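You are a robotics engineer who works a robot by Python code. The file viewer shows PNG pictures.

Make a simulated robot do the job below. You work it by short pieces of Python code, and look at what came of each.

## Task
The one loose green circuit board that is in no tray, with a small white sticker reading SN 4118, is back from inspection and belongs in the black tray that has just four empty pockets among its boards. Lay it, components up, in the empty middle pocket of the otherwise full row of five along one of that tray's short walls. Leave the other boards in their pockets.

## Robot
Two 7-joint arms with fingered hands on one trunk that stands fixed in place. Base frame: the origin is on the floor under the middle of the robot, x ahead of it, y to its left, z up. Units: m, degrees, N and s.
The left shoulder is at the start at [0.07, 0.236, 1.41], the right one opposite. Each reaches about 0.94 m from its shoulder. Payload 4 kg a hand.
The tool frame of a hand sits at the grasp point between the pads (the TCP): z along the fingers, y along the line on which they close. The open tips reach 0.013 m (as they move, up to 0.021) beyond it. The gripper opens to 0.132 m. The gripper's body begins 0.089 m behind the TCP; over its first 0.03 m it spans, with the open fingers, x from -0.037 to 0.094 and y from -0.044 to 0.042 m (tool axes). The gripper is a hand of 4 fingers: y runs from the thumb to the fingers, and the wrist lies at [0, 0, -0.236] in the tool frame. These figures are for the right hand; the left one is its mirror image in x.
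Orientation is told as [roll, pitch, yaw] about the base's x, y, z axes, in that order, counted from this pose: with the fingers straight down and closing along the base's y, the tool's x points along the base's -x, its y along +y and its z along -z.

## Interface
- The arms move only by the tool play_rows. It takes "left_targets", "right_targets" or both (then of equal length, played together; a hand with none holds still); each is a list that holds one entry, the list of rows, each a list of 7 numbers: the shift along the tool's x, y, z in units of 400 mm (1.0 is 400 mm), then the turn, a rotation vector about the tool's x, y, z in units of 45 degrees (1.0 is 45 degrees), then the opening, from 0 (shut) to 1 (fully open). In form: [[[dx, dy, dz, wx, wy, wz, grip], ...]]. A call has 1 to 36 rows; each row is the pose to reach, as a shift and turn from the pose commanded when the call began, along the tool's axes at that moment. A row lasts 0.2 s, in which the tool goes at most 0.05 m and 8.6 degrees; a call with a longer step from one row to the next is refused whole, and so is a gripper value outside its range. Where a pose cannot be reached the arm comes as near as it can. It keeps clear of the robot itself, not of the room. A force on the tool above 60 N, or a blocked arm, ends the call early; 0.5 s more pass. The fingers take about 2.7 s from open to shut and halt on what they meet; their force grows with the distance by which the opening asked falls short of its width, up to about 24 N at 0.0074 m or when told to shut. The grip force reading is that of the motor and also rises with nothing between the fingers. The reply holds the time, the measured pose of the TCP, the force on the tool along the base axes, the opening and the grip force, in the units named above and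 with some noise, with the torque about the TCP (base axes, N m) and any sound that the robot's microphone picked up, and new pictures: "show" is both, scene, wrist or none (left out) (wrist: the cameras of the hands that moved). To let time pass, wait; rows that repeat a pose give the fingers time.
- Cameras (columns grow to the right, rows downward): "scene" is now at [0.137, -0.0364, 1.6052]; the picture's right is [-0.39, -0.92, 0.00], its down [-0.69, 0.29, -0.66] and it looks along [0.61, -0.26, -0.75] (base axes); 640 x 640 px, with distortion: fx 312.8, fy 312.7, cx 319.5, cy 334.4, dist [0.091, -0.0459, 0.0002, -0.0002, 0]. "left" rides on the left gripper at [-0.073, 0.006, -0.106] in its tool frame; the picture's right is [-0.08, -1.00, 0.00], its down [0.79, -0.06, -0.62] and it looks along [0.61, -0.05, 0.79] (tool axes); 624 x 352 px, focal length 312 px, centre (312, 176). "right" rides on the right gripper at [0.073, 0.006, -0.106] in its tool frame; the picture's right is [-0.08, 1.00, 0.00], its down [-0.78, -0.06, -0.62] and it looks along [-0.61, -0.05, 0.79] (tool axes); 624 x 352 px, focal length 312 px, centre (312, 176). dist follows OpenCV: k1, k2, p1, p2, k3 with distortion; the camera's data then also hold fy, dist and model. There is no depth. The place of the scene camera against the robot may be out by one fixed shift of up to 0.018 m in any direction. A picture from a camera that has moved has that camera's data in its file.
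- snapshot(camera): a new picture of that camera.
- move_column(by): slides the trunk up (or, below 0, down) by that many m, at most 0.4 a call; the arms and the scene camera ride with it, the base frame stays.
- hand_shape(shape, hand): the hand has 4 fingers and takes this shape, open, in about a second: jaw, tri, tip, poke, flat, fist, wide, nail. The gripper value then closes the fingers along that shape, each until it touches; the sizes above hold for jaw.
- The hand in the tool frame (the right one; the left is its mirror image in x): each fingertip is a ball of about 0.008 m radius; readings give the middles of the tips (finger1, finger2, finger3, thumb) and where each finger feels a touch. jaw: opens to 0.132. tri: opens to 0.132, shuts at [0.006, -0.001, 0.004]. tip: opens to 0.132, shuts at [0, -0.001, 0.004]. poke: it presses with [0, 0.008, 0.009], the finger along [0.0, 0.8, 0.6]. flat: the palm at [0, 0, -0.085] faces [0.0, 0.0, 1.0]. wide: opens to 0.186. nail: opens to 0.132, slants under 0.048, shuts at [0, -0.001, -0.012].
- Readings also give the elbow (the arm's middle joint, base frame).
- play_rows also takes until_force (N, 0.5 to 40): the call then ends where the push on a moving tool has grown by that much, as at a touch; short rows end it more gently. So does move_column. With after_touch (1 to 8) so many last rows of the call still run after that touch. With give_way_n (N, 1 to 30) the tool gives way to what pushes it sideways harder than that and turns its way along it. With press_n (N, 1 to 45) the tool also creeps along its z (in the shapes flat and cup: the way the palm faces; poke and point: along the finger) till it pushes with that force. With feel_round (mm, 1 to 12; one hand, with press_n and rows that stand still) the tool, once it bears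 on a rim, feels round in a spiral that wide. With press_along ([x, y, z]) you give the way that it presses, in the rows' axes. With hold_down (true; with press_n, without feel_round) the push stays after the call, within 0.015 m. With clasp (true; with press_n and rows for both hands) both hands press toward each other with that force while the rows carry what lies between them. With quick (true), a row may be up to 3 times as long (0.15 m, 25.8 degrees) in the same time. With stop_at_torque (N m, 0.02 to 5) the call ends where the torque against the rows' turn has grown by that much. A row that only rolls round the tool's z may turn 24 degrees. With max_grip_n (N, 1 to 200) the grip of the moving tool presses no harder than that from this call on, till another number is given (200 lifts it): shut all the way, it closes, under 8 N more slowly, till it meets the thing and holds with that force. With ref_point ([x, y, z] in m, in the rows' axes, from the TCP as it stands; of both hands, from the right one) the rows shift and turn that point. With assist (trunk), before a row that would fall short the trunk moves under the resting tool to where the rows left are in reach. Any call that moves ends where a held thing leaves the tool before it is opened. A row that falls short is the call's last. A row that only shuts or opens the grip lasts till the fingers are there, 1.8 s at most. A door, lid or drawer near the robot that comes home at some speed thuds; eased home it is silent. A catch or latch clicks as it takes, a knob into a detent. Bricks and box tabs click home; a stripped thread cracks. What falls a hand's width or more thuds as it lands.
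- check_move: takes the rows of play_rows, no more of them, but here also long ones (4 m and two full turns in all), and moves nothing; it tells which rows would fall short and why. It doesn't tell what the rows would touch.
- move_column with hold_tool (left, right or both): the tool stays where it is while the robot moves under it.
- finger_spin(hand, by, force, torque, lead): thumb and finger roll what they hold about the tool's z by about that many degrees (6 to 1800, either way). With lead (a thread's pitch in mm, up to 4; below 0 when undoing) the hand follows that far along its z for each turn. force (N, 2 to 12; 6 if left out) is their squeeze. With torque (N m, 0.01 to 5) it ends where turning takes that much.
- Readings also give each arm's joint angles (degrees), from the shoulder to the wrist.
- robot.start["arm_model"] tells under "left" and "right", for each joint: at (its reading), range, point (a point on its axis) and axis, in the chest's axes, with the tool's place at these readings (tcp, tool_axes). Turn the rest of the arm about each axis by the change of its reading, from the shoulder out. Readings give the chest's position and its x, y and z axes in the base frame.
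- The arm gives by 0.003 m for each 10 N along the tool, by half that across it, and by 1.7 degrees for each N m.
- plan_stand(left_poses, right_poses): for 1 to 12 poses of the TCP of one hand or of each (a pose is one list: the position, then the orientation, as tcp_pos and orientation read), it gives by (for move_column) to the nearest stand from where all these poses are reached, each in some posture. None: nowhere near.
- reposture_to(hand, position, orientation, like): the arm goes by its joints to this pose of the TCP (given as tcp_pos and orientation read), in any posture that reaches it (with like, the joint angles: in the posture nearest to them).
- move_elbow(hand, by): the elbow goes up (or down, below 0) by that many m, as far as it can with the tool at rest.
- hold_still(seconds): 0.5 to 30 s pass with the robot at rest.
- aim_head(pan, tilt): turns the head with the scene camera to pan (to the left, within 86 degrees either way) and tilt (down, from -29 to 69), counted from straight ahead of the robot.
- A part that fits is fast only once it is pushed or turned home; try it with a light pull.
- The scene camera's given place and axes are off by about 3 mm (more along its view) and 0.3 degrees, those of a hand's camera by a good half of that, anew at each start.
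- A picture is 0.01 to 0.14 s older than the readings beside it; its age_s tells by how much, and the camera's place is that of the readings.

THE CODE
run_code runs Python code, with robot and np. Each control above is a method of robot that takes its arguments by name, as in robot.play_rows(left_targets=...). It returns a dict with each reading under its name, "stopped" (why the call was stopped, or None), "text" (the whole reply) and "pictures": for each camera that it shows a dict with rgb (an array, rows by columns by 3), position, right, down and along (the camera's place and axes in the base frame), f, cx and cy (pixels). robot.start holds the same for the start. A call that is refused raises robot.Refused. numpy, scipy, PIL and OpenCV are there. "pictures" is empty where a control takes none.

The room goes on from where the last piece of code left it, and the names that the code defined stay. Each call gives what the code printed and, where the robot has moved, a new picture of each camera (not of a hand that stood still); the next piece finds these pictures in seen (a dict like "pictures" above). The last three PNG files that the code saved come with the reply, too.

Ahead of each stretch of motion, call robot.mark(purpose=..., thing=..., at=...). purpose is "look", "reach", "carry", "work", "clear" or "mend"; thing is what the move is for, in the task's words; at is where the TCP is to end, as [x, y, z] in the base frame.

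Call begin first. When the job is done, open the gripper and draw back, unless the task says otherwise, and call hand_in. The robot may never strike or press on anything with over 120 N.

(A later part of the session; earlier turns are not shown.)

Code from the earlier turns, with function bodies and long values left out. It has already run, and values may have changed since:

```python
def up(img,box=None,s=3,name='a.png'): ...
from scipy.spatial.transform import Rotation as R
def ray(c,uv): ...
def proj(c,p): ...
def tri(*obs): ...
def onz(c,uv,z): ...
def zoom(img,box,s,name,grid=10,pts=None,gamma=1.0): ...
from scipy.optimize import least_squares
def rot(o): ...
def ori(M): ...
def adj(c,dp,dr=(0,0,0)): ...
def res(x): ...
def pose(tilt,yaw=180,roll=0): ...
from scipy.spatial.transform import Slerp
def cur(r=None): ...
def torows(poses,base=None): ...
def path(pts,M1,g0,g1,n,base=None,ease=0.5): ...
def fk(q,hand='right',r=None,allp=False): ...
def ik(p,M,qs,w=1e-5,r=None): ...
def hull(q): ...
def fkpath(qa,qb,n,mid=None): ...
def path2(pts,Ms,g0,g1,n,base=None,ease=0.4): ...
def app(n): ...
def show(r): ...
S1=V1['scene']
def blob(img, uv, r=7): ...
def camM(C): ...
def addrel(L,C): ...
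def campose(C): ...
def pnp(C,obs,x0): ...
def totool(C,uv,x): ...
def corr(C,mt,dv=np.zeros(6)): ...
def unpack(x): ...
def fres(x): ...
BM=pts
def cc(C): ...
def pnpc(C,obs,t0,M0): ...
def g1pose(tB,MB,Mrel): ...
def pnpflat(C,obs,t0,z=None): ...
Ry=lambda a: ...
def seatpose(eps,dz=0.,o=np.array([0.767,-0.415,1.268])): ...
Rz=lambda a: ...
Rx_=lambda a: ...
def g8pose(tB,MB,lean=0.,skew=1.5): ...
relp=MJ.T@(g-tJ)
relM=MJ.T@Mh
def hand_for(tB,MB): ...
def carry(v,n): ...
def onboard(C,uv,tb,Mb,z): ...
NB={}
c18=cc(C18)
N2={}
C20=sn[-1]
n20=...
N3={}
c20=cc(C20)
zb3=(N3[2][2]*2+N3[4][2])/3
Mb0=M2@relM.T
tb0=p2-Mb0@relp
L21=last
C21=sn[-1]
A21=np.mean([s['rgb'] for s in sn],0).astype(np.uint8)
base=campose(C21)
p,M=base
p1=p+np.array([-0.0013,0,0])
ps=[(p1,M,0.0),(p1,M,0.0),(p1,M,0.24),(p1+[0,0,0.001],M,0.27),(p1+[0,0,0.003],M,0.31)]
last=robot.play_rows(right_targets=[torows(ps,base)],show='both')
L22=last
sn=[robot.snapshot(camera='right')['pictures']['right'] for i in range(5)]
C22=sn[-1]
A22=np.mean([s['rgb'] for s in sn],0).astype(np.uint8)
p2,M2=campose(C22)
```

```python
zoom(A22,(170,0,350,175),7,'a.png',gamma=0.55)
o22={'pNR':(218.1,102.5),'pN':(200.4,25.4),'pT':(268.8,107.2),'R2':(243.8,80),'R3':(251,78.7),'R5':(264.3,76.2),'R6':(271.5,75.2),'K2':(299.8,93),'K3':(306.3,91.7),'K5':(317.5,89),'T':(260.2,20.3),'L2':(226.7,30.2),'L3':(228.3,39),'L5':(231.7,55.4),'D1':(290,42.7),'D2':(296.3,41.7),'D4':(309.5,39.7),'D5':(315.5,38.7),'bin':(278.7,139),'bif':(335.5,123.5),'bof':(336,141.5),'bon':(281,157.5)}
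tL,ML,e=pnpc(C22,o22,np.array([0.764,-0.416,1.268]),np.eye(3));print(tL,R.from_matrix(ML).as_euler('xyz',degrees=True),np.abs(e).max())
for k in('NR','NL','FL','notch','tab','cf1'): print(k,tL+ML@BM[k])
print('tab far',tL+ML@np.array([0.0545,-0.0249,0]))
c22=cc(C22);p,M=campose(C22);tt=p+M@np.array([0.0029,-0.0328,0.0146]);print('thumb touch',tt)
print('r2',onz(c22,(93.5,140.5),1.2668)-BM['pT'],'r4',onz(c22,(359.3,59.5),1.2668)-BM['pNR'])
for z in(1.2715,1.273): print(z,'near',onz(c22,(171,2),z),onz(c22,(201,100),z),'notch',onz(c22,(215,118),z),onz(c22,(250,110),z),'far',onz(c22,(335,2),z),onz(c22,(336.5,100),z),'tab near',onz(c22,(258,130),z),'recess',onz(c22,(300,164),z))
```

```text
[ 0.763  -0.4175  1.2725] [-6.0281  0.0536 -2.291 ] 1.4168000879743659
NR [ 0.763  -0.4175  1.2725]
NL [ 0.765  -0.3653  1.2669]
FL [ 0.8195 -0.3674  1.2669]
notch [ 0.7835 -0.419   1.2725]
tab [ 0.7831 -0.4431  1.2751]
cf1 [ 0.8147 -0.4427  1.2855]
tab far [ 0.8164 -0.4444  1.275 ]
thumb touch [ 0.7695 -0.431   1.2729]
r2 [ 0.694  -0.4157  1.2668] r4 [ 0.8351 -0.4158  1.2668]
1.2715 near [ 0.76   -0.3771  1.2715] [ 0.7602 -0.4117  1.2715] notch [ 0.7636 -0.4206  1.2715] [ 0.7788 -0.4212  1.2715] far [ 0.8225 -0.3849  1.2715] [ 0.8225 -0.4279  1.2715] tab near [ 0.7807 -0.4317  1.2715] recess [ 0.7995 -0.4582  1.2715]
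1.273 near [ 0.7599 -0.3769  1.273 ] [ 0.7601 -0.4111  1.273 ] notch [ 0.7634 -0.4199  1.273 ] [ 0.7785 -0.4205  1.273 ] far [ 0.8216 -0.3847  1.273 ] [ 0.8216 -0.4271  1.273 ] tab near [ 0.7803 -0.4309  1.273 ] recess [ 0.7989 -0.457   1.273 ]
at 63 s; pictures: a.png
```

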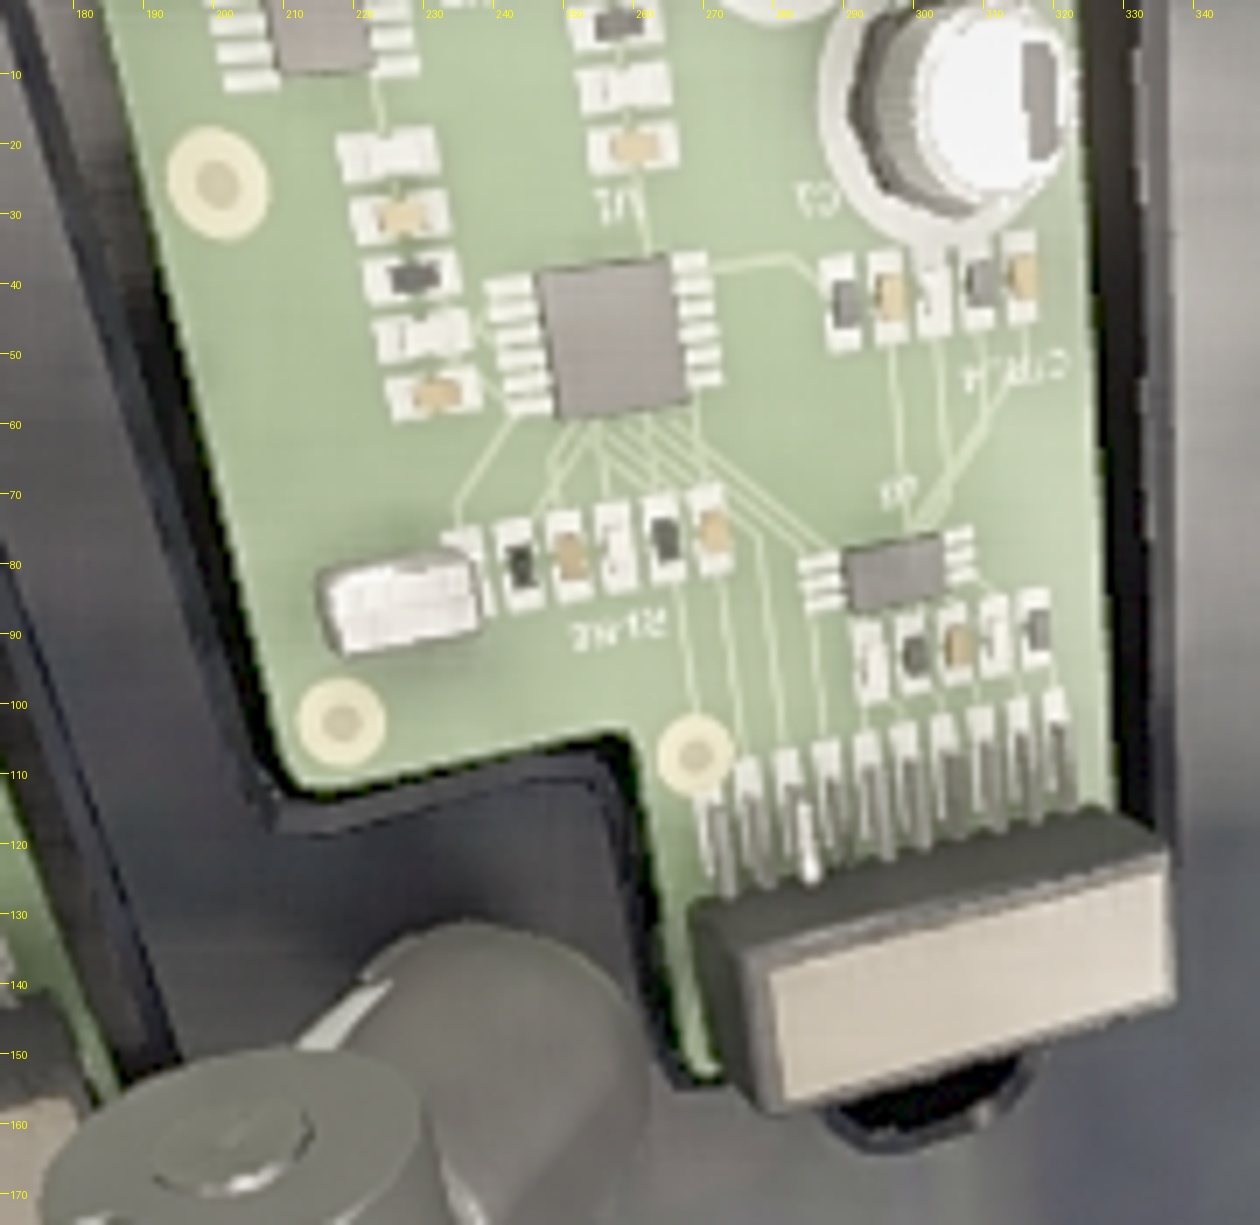

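```python
base=campose(C22);p0,M0=base
Mn=Ry(-3)@M0
thS=np.array([0,-0.0113,0.004])
thc=np.array([0.7965,-0.4565,1.2860]);pn=thc-Mn@thS;print(pn,ori(Mn))
th0=p0+M0@np.array([0,-0.0295,0.0036])
ctrl=np.array([th0,th0+[-0.002,-0.022,0.008],thc+[-0.022,-0.004,0.005],thc])
n=9;sl=Slerp([0,1],R.from_matrix([M0,Mn]));ps=[]
for i in range(1,n+1):
    t=i/n;s=min(0.4*t+0.6*(3*t*t-2*t**3),1);b=np.array([(1-s)**3,3*s*(1-s)**2,3*s*s*(1-s),s**3])
    g=0.31+(0.025-0.31)*min(1,t*1.15);M=sl(s).as_matrix();th=b@ctrl
    ps.append((th-M@np.array([0,-(g*0.066+0.0095),0.004]),M,g));print(th.round(4),round(g,3))
rows=torows(ps,base);t=robot.check_move(right_targets=[torows(ps+[(pn+[0,0.009,0],Mn,0.025)],base)])['text'];print(t)
if 'every row' in t:
    robot.mark(purpose="mend",thing="circuit board SN 4118: nudge its raised end off the pocket's rim",at=[float(v) for v in pn+[0,0.008,0]])
    last=robot.play_rows(right_targets=[rows],show='both');show(last)
    L23=last;addrel(L23,last['pictures']['right']);sn=[robot.snapshot(camera='right')['pictures']['right'] for i in range(5)];C23=sn[-1]
    A23=np.mean([s['rgb'] for s in sn],0).astype(np.uint8)
    p2,M2=campose(C23);print(p2,pn,ori(M2),'thumb',p2+M2@np.array(last['right_fingertips'][3]))
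    pp=proj(cc(C23),[tL+ML@BM[k] for k in o22]);print(dict(zip(o22,pp.round(1).tolist())))
    zoom(A23,(160,0,380,190),6,'a.png',gamma=0.55,pts=pp)
```

```text
[ 0.8043 -0.4563  1.2951] [ 30.0862  -0.294  -89.154 ]
[ 0.7672 -0.438   1.2857] 0.274
[ 0.7674 -0.4434  1.2875] 0.237
[ 0.7685 -0.4488  1.289 ] 0.201
[ 0.7711 -0.4533  1.2899] 0.164
[ 0.7752 -0.4562  1.2899] 0.128
[ 0.7806 -0.4576  1.2893] 0.092
[ 0.7867 -0.4577  1.2881] 0.055
[ 0.7924 -0.4572  1.2869] 0.025
[ 0.7965 -0.4565  1.286 ] 0.025
every row is in reach
right fingertips at the last pose, as now bent (base frame): [[0.886, -0.423, 1.35], [0.834, -0.447, 1.305], [0.885, -0.469, 1.348], [0.783, -0.448, 1.278]]
t 64.9
stopped None
right_tcp_pos [0.8069, -0.4577, 1.2942]
right_orientation [30.1, -0.9, -89.2]
right_wrist_force [1.3, 0.1, 0.5]
right_wrist_torque [-0.04, 0.01, -0.01]
right_gripper_width 0.0047
right_grip_force 0.1
right_fingertips [[0.0232, 0.1002, -0.0094], [0.0005, 0.0085, 0.0051], [-0.0225, 0.1016, -0.0099], [0.0003, -0.0123, 0.0028]]
right_joint angles [114.8, 31.2, -126.6, 37.3, -59.7, 26.6, 103.9]
right_elbow [0.3614, -0.3921, 1.5255]
chest position [0.0056, -0.0016, 1.4115]
[ 0.8053 -0.4563  1.2936] [ 0.8043 -0.4563  1.2951] [ 30.0007  -1.0011 -89.1388] thumb [ 0.7961 -0.4563  1.285 ]
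{'pNR': [165.5, 58.5], 'pN': [133.0, -49.4], 'pT': [231.8, 67.6], 'R2': [197.5, 30.0], 'R3': [206.1, 28.9], 'R5': [223.9, 26.3], 'R6': [232.2, 25.3], 'K2': [269.9, 50.2], 'K3': [277.3, 49.2], 'K5': [291.5, 47.0], 'T': [212.5, -50.3], 'L2': [169.3, -39.8], 'L3': [172.5, -27.7], 'L5': [178.7, -4.2], 'D1': [253.5, -16.8], 'D2': [261.7, -17.5], 'D4': [277.8, -18.5], 'D5': [285.6, -19.5], 'bin': [243.1, 104.1], 'bif': [312.7, 88.3], 'bof': [314.5, 112.4], 'bon': [248.5, 130.0]}
at 65 s; pictures: scene, right, a.png
```

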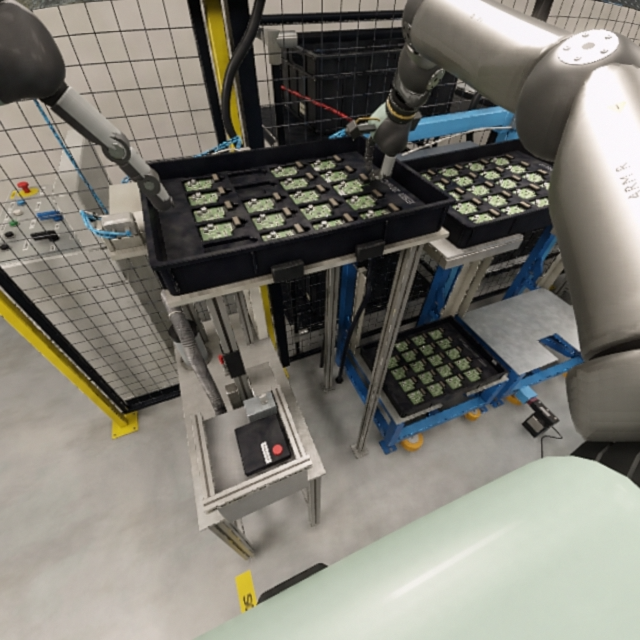

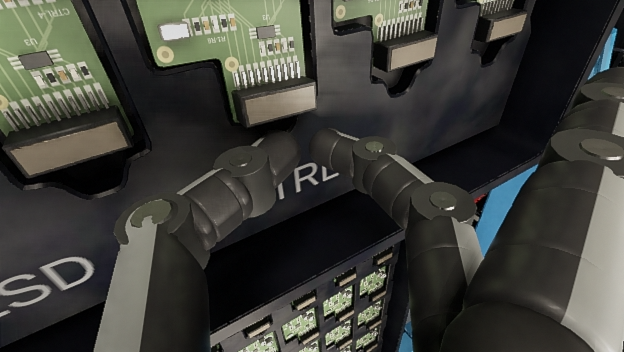

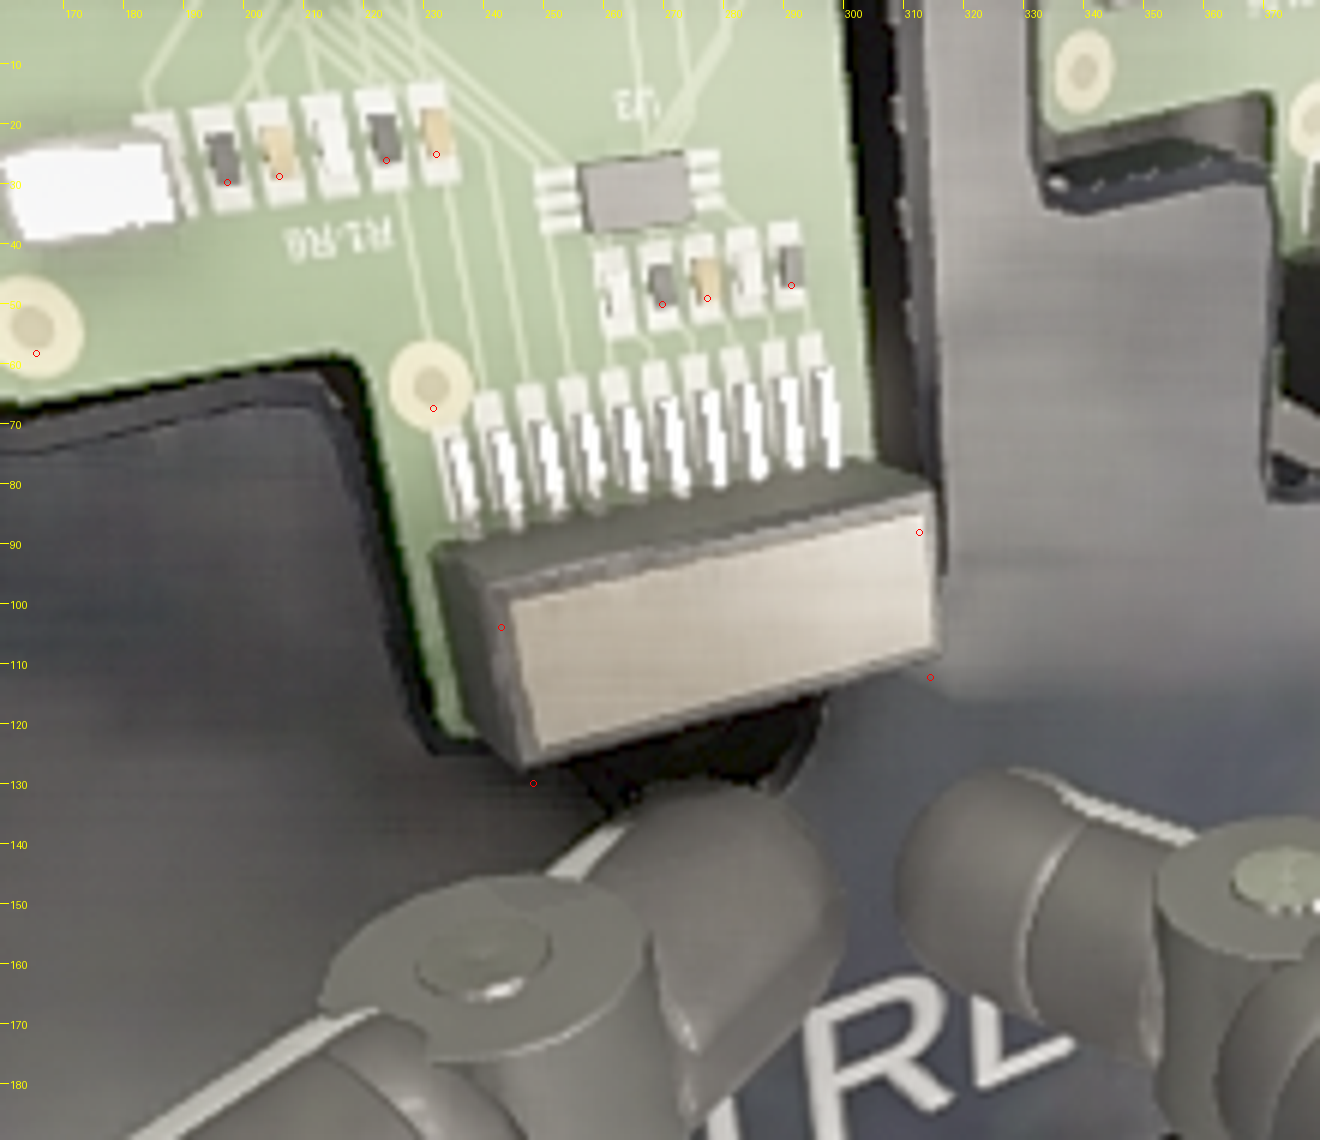

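```python
o23={'pNR':(164.6,54),'pT':(231.4,63.8),'R2':(196.7,25.5),'R3':(205.8,24.5),'R5':(223.5,22.2),'R6':(232,21.3),'K2':(269.7,47.2),'K3':(277.3,46.3),'K5':(291.4,44),'bin':(244.7,99.7),'bif':(314,84.3),'bof':(314.7,106.7),'bon':(249.3,124.7)}
kk=list(o23);c23=cc(C23)
s=least_squares(lambda d:(proj(c23,[tL+d+ML@BM[k] for k in kk])-np.array([o23[k] for k in kk])).ravel(),np.zeros(3),x_scale=.001);print(s.x,np.abs(s.fun).max())
tM=tL+s.x
base=campose(C23);p,M=base
th=p+M@np.array([0,-0.0118,0.0035]);thb=ML.T@(th-tM);print('thumb in board',thb)
dz=max(thb[2]-0.0105,0);gap=(-0.0241-thb[1])-np.sqrt(0.0095**2-dz**2);print('gap',gap)
push=gap+0.0033
ps=path([p+np.array([0.0008,push,0.0002])],M,0.025,0.025,5,base=base,ease=0.6)
last=robot.play_rows(right_targets=[torows(ps,base)],until_force=3.0,show='both');show(last)
L24=last;addrel(L24,last['pictures']['right']);sn=[robot.snapshot(camera='right')['pictures']['right'] for i in range(5)];C24=sn[-1]
A24=np.mean([s['rgb'] for s in sn],0).astype(np.uint8)
p2,M2=campose(C24);print(p2,p2-p,ori(M2))
zoom(A24,(120,0,420,190),4,'a.png',gamma=0.55)
zoom(np.mean([robot.snapshot(camera='scene')['pictures']['scene']['rgb'] for i in range(4)],0).astype(np.uint8),(300,145,400,225),11,'c.png',gamma=0.55)
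```

```text
[ 0.0005  0.0011 -0.0008] 2.0530130109836904
thumb in board [ 0.0349 -0.04    0.0089]
gap 0.006412930969826881
t 66.3
stopped None
right_tcp_pos [0.8082, -0.4479, 1.2955]
right_orientation [30.2, -0.9, -89.2]
right_wrist_force [-1.1, -0.9, 0.2]
right_wrist_torque [0.01, -0.01, 0.03]
right_gripper_width 0.0037
right_grip_force 0.0
right_fingertips [[0.0231, 0.1035, -0.0117], [-0.0003, 0.01, 0.0053], [-0.023, 0.1032, -0.0114], [0.0004, -0.0125, 0.0041]]
right_joint angles [115.0, 31.2, -125.5, 39.0, -60.1, 25.1, 104.9]
right_elbow [0.3586, -0.3924, 1.5262]
chest position [0.0053, -0.0019, 1.4115]
[ 0.8072 -0.4467  1.2952] [0.0019 0.0095 0.0017] [ 30.1362  -0.9494 -89.1468]
at 66 s; pictures: scene, right, a.png, c.png
```

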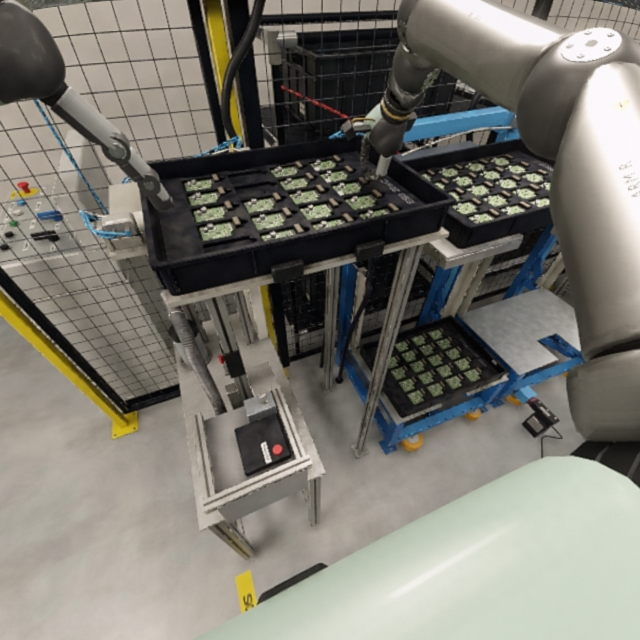

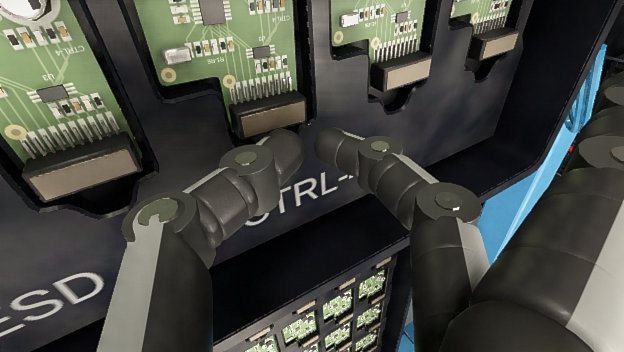

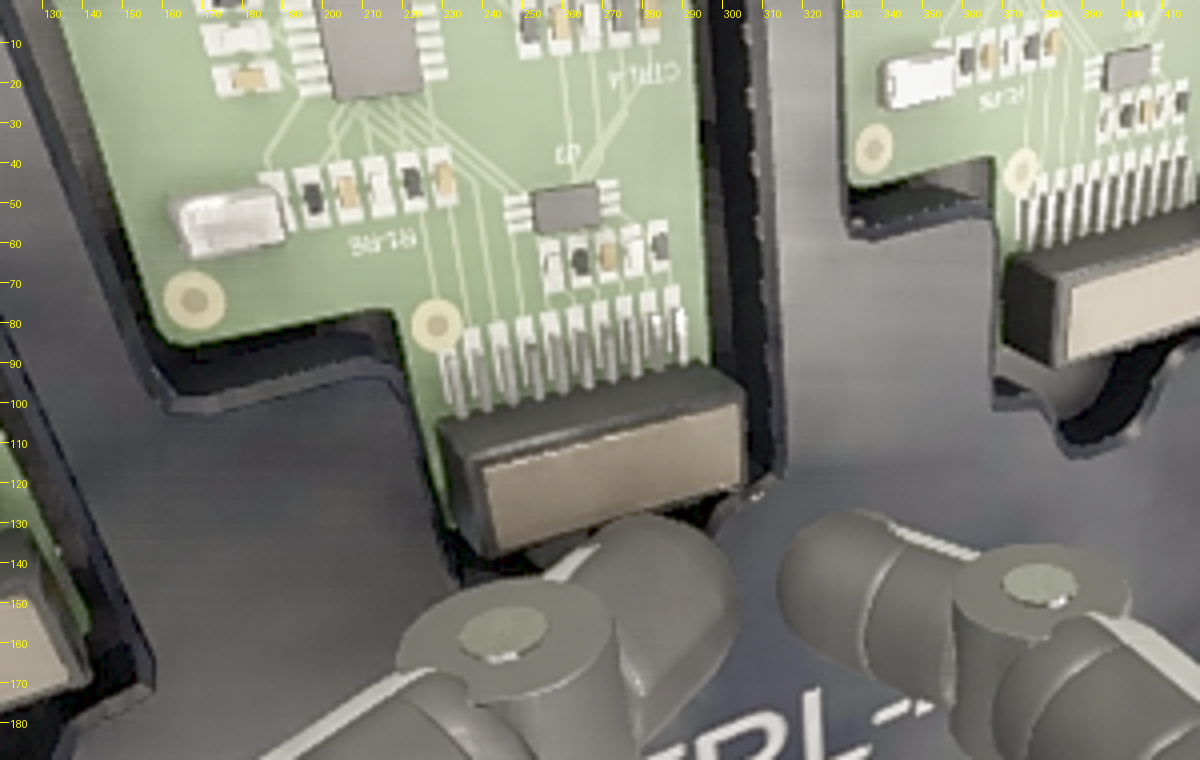

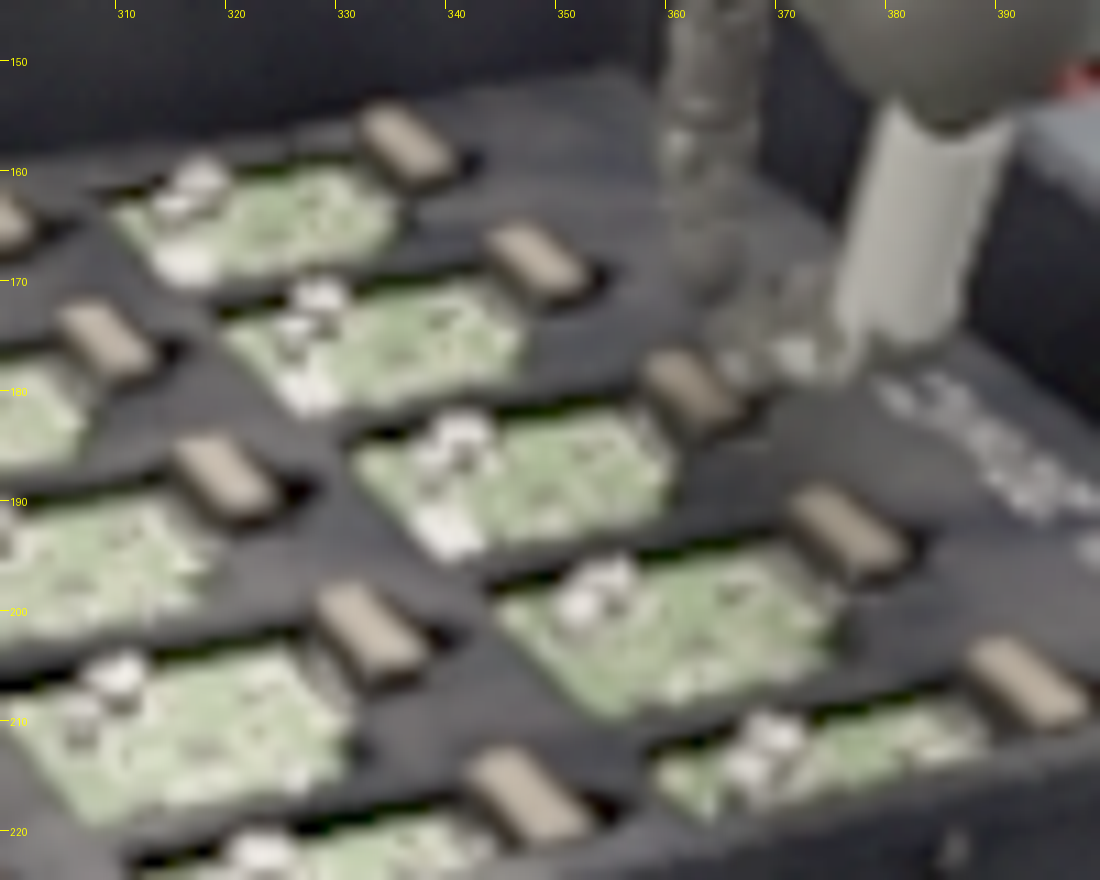

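```python
o24={'pNR':(168,74.4),'pT':(228.8,80.6),'R2':(197.7,49),'R3':(205.8,47.3),'R5':(222.3,44.7),'R6':(230.3,43.6),'K2':(264.5,64.7),'K3':(271.5,63.3),'K5':(284.5,61),'L5':(181,18.8),'D1':(251.5,6.3),'D2':(259.5,5.2),'bin':(240.3,116.5),'bif':(304.3,100.5),'bof':(304.5,120.5),'bon':(244.3,137.3)}
tN,MN,e=pnpc(C24,o24,np.array([0.764,-0.416,1.267]),np.eye(3));print('placed',tN,R.from_matrix(MN).as_euler('xyz',degrees=True),np.abs(e).max())
print('flat fit',pnpflat(C24,o24,tN)[0],np.abs(pnpflat(C24,o24,tN)[2]).max())
o4n={'pNR':(338,36.6),'pT':(374.8,42.2),'R2':(361.3,14.5),'R3':(366.8,13.5),'R5':(377.3,11),'R6':(382.3,9.7),'K2':(401.3,28.3),'K3':(406,27.2),'K5':(415,24.8),'bin':(386.7,71.7),'bon':(386.3,89.7)}
print('neighbour',pnpflat(C24,o4n,NB[4])[0])
base=campose(C24);p0,M0=base
end=np.array([0.60,-0.40,1.44])
ctrl=np.array([p0,p0+[-0.012,-0.004,0.075],np.array([0.72,-0.43,1.43]),end])
n=14;Mend=Ry(12)@M0;sl=Slerp([0,1],R.from_matrix([M0,Mend]));ps=[]
for i in range(1,n+1):
    t=i/n;s=min(0.25*t+0.75*(3*t*t-2*t**3),1);b=np.array([(1-s)**3,3*s*(1-s)**2,3*s*s*(1-s),s**3])
    ps.append((b@ctrl,sl(s**2).as_matrix(),float(0.025+0.975*np.clip((i-3)/(n-3),0,1))))
print([ (q[0].round(3).tolist(),round(q[2],2)) for q in ps])
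rows=torows(ps,base);print(robot.check_move(right_targets=[rows])['text'])
```

```text
placed [ 0.7646 -0.4152  1.2672] [-0.0904  0.3124 -1.9913] 1.3053282494026917
flat fit [ 0.7646 -0.4153  1.2669] 1.2596490230233597
neighbour [ 0.8377 -0.4159  1.2662]
[([0.806, -0.447, 1.302], 0.03), ([0.803, -0.447, 1.312], 0.03), ([0.798, -0.447, 1.326], 0.03), ([0.79, -0.446, 1.342], 0.11), ([0.779, -0.444, 1.359], 0.2), ([0.763, -0.441, 1.376], 0.29), ([0.744, -0.436, 1.392], 0.38), ([0.722, -0.431, 1.406], 0.47), ([0.698, -0.425, 1.418], 0.56), ([0.673, -0.418, 1.427], 0.65), ([0.648, -0.412, 1.433], 0.73), ([0.627, -0.407, 1.437], 0.82), ([0.61, -0.403, 1.439], 0.91), ([0.6, -0.4, 1.44], 1.0)]
every row is in reach
right fingertips at the last pose, as now bent (base frame): [[0.693, -0.376, 1.484], [0.611, -0.401, 1.438], [0.694, -0.422, 1.484], [0.589, -0.401, 1.433]]
at 66 s; pictures: scene
```

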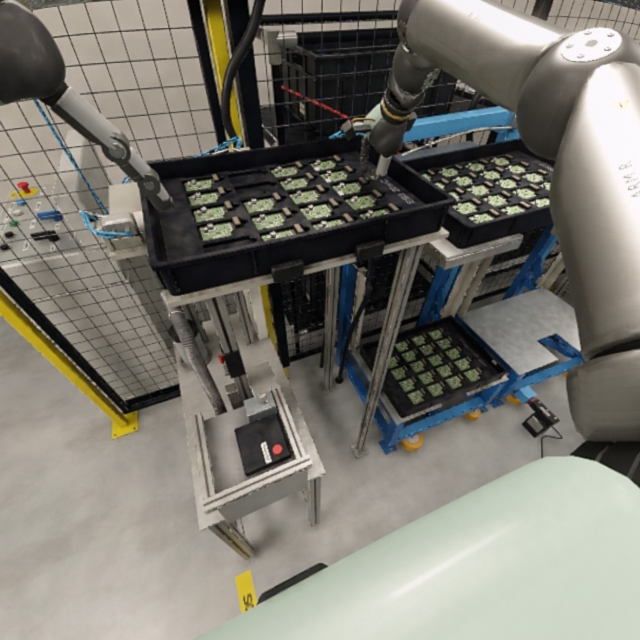

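```python
robot.mark(purpose="clear",thing="circuit board SN 4118 in its pocket",at=[float(v) for v in end])
last=robot.play_rows(right_targets=[rows],show='both');show(last)
Sf=np.mean([robot.snapshot(camera='scene')['pictures']['scene']['rgb'] for i in range(5)],0).astype(np.uint8)
zoom(Sf,(130,110,470,300),4,'a.png',gamma=0.6,grid=0)
zoom(S1['rgb'],(400,120,640,260),5,'b.png',gamma=0.6,grid=0)
```

```text
t 70.3
stopped None
right_tcp_pos [0.6001, -0.4019, 1.4395]
right_orientation [18.2, -0.5, -89.1]
right_wrist_force [-0.3, 0.5, 0.4]
right_wrist_torque [0.01, 0.0, 0.0]
right_gripper_width 0.1045
right_grip_force 0.1
right_fingertips [[0.0231, 0.1035, -0.0117], [0.0003, 0.0643, 0.005], [-0.023, 0.1032, -0.0114], [0.0006, -0.0652, 0.0042]]
right_joint angles [150.8, 40.3, -134.5, 77.0, -84.3, 32.9, 114.7]
right_elbow [0.2261, -0.4433, 1.646]
chest position [0.0044, -0.0025, 1.4129]
at 71 s; pictures: scene, right, a.png, b.png
```

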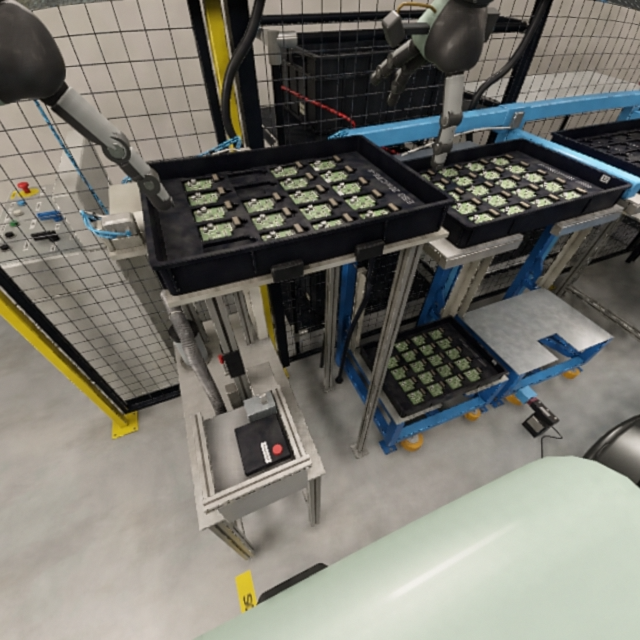

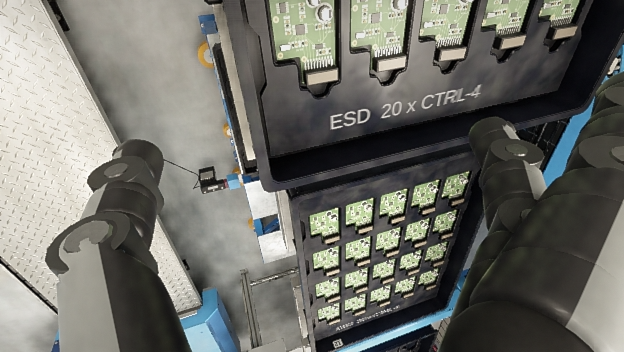

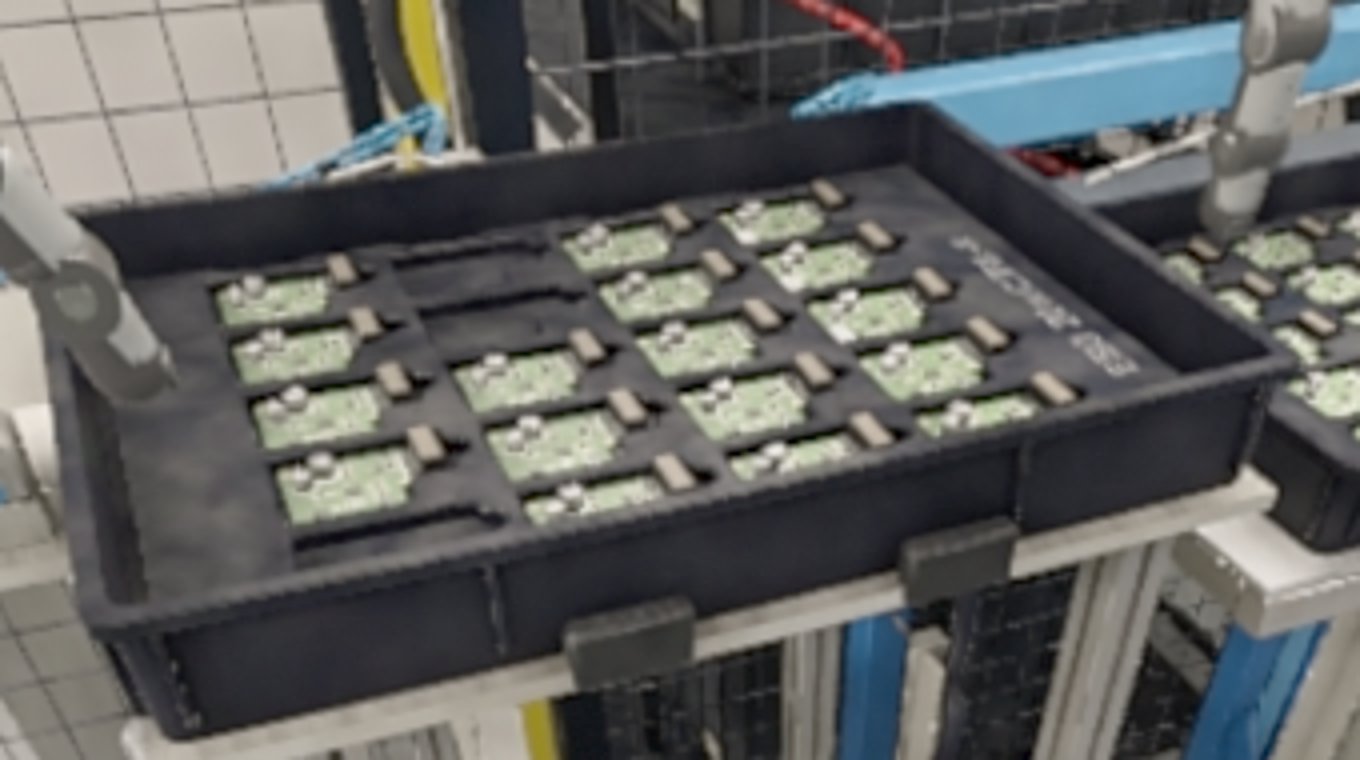

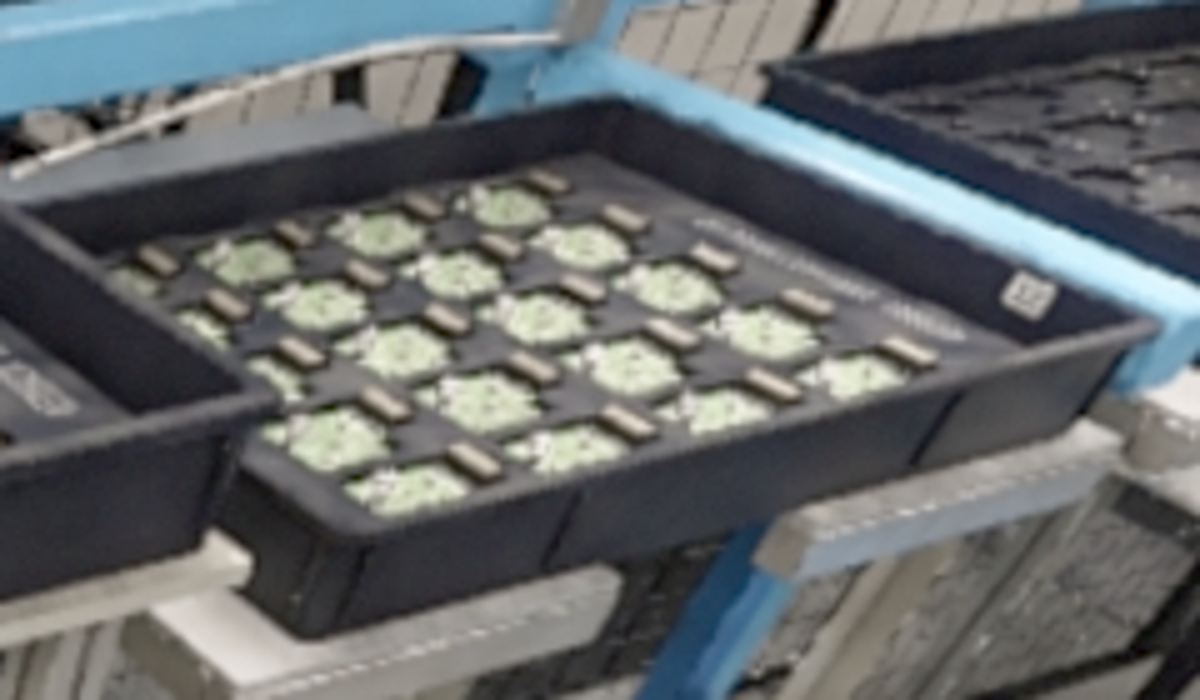

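Request:
hand_in()

```text
Handed in.
```

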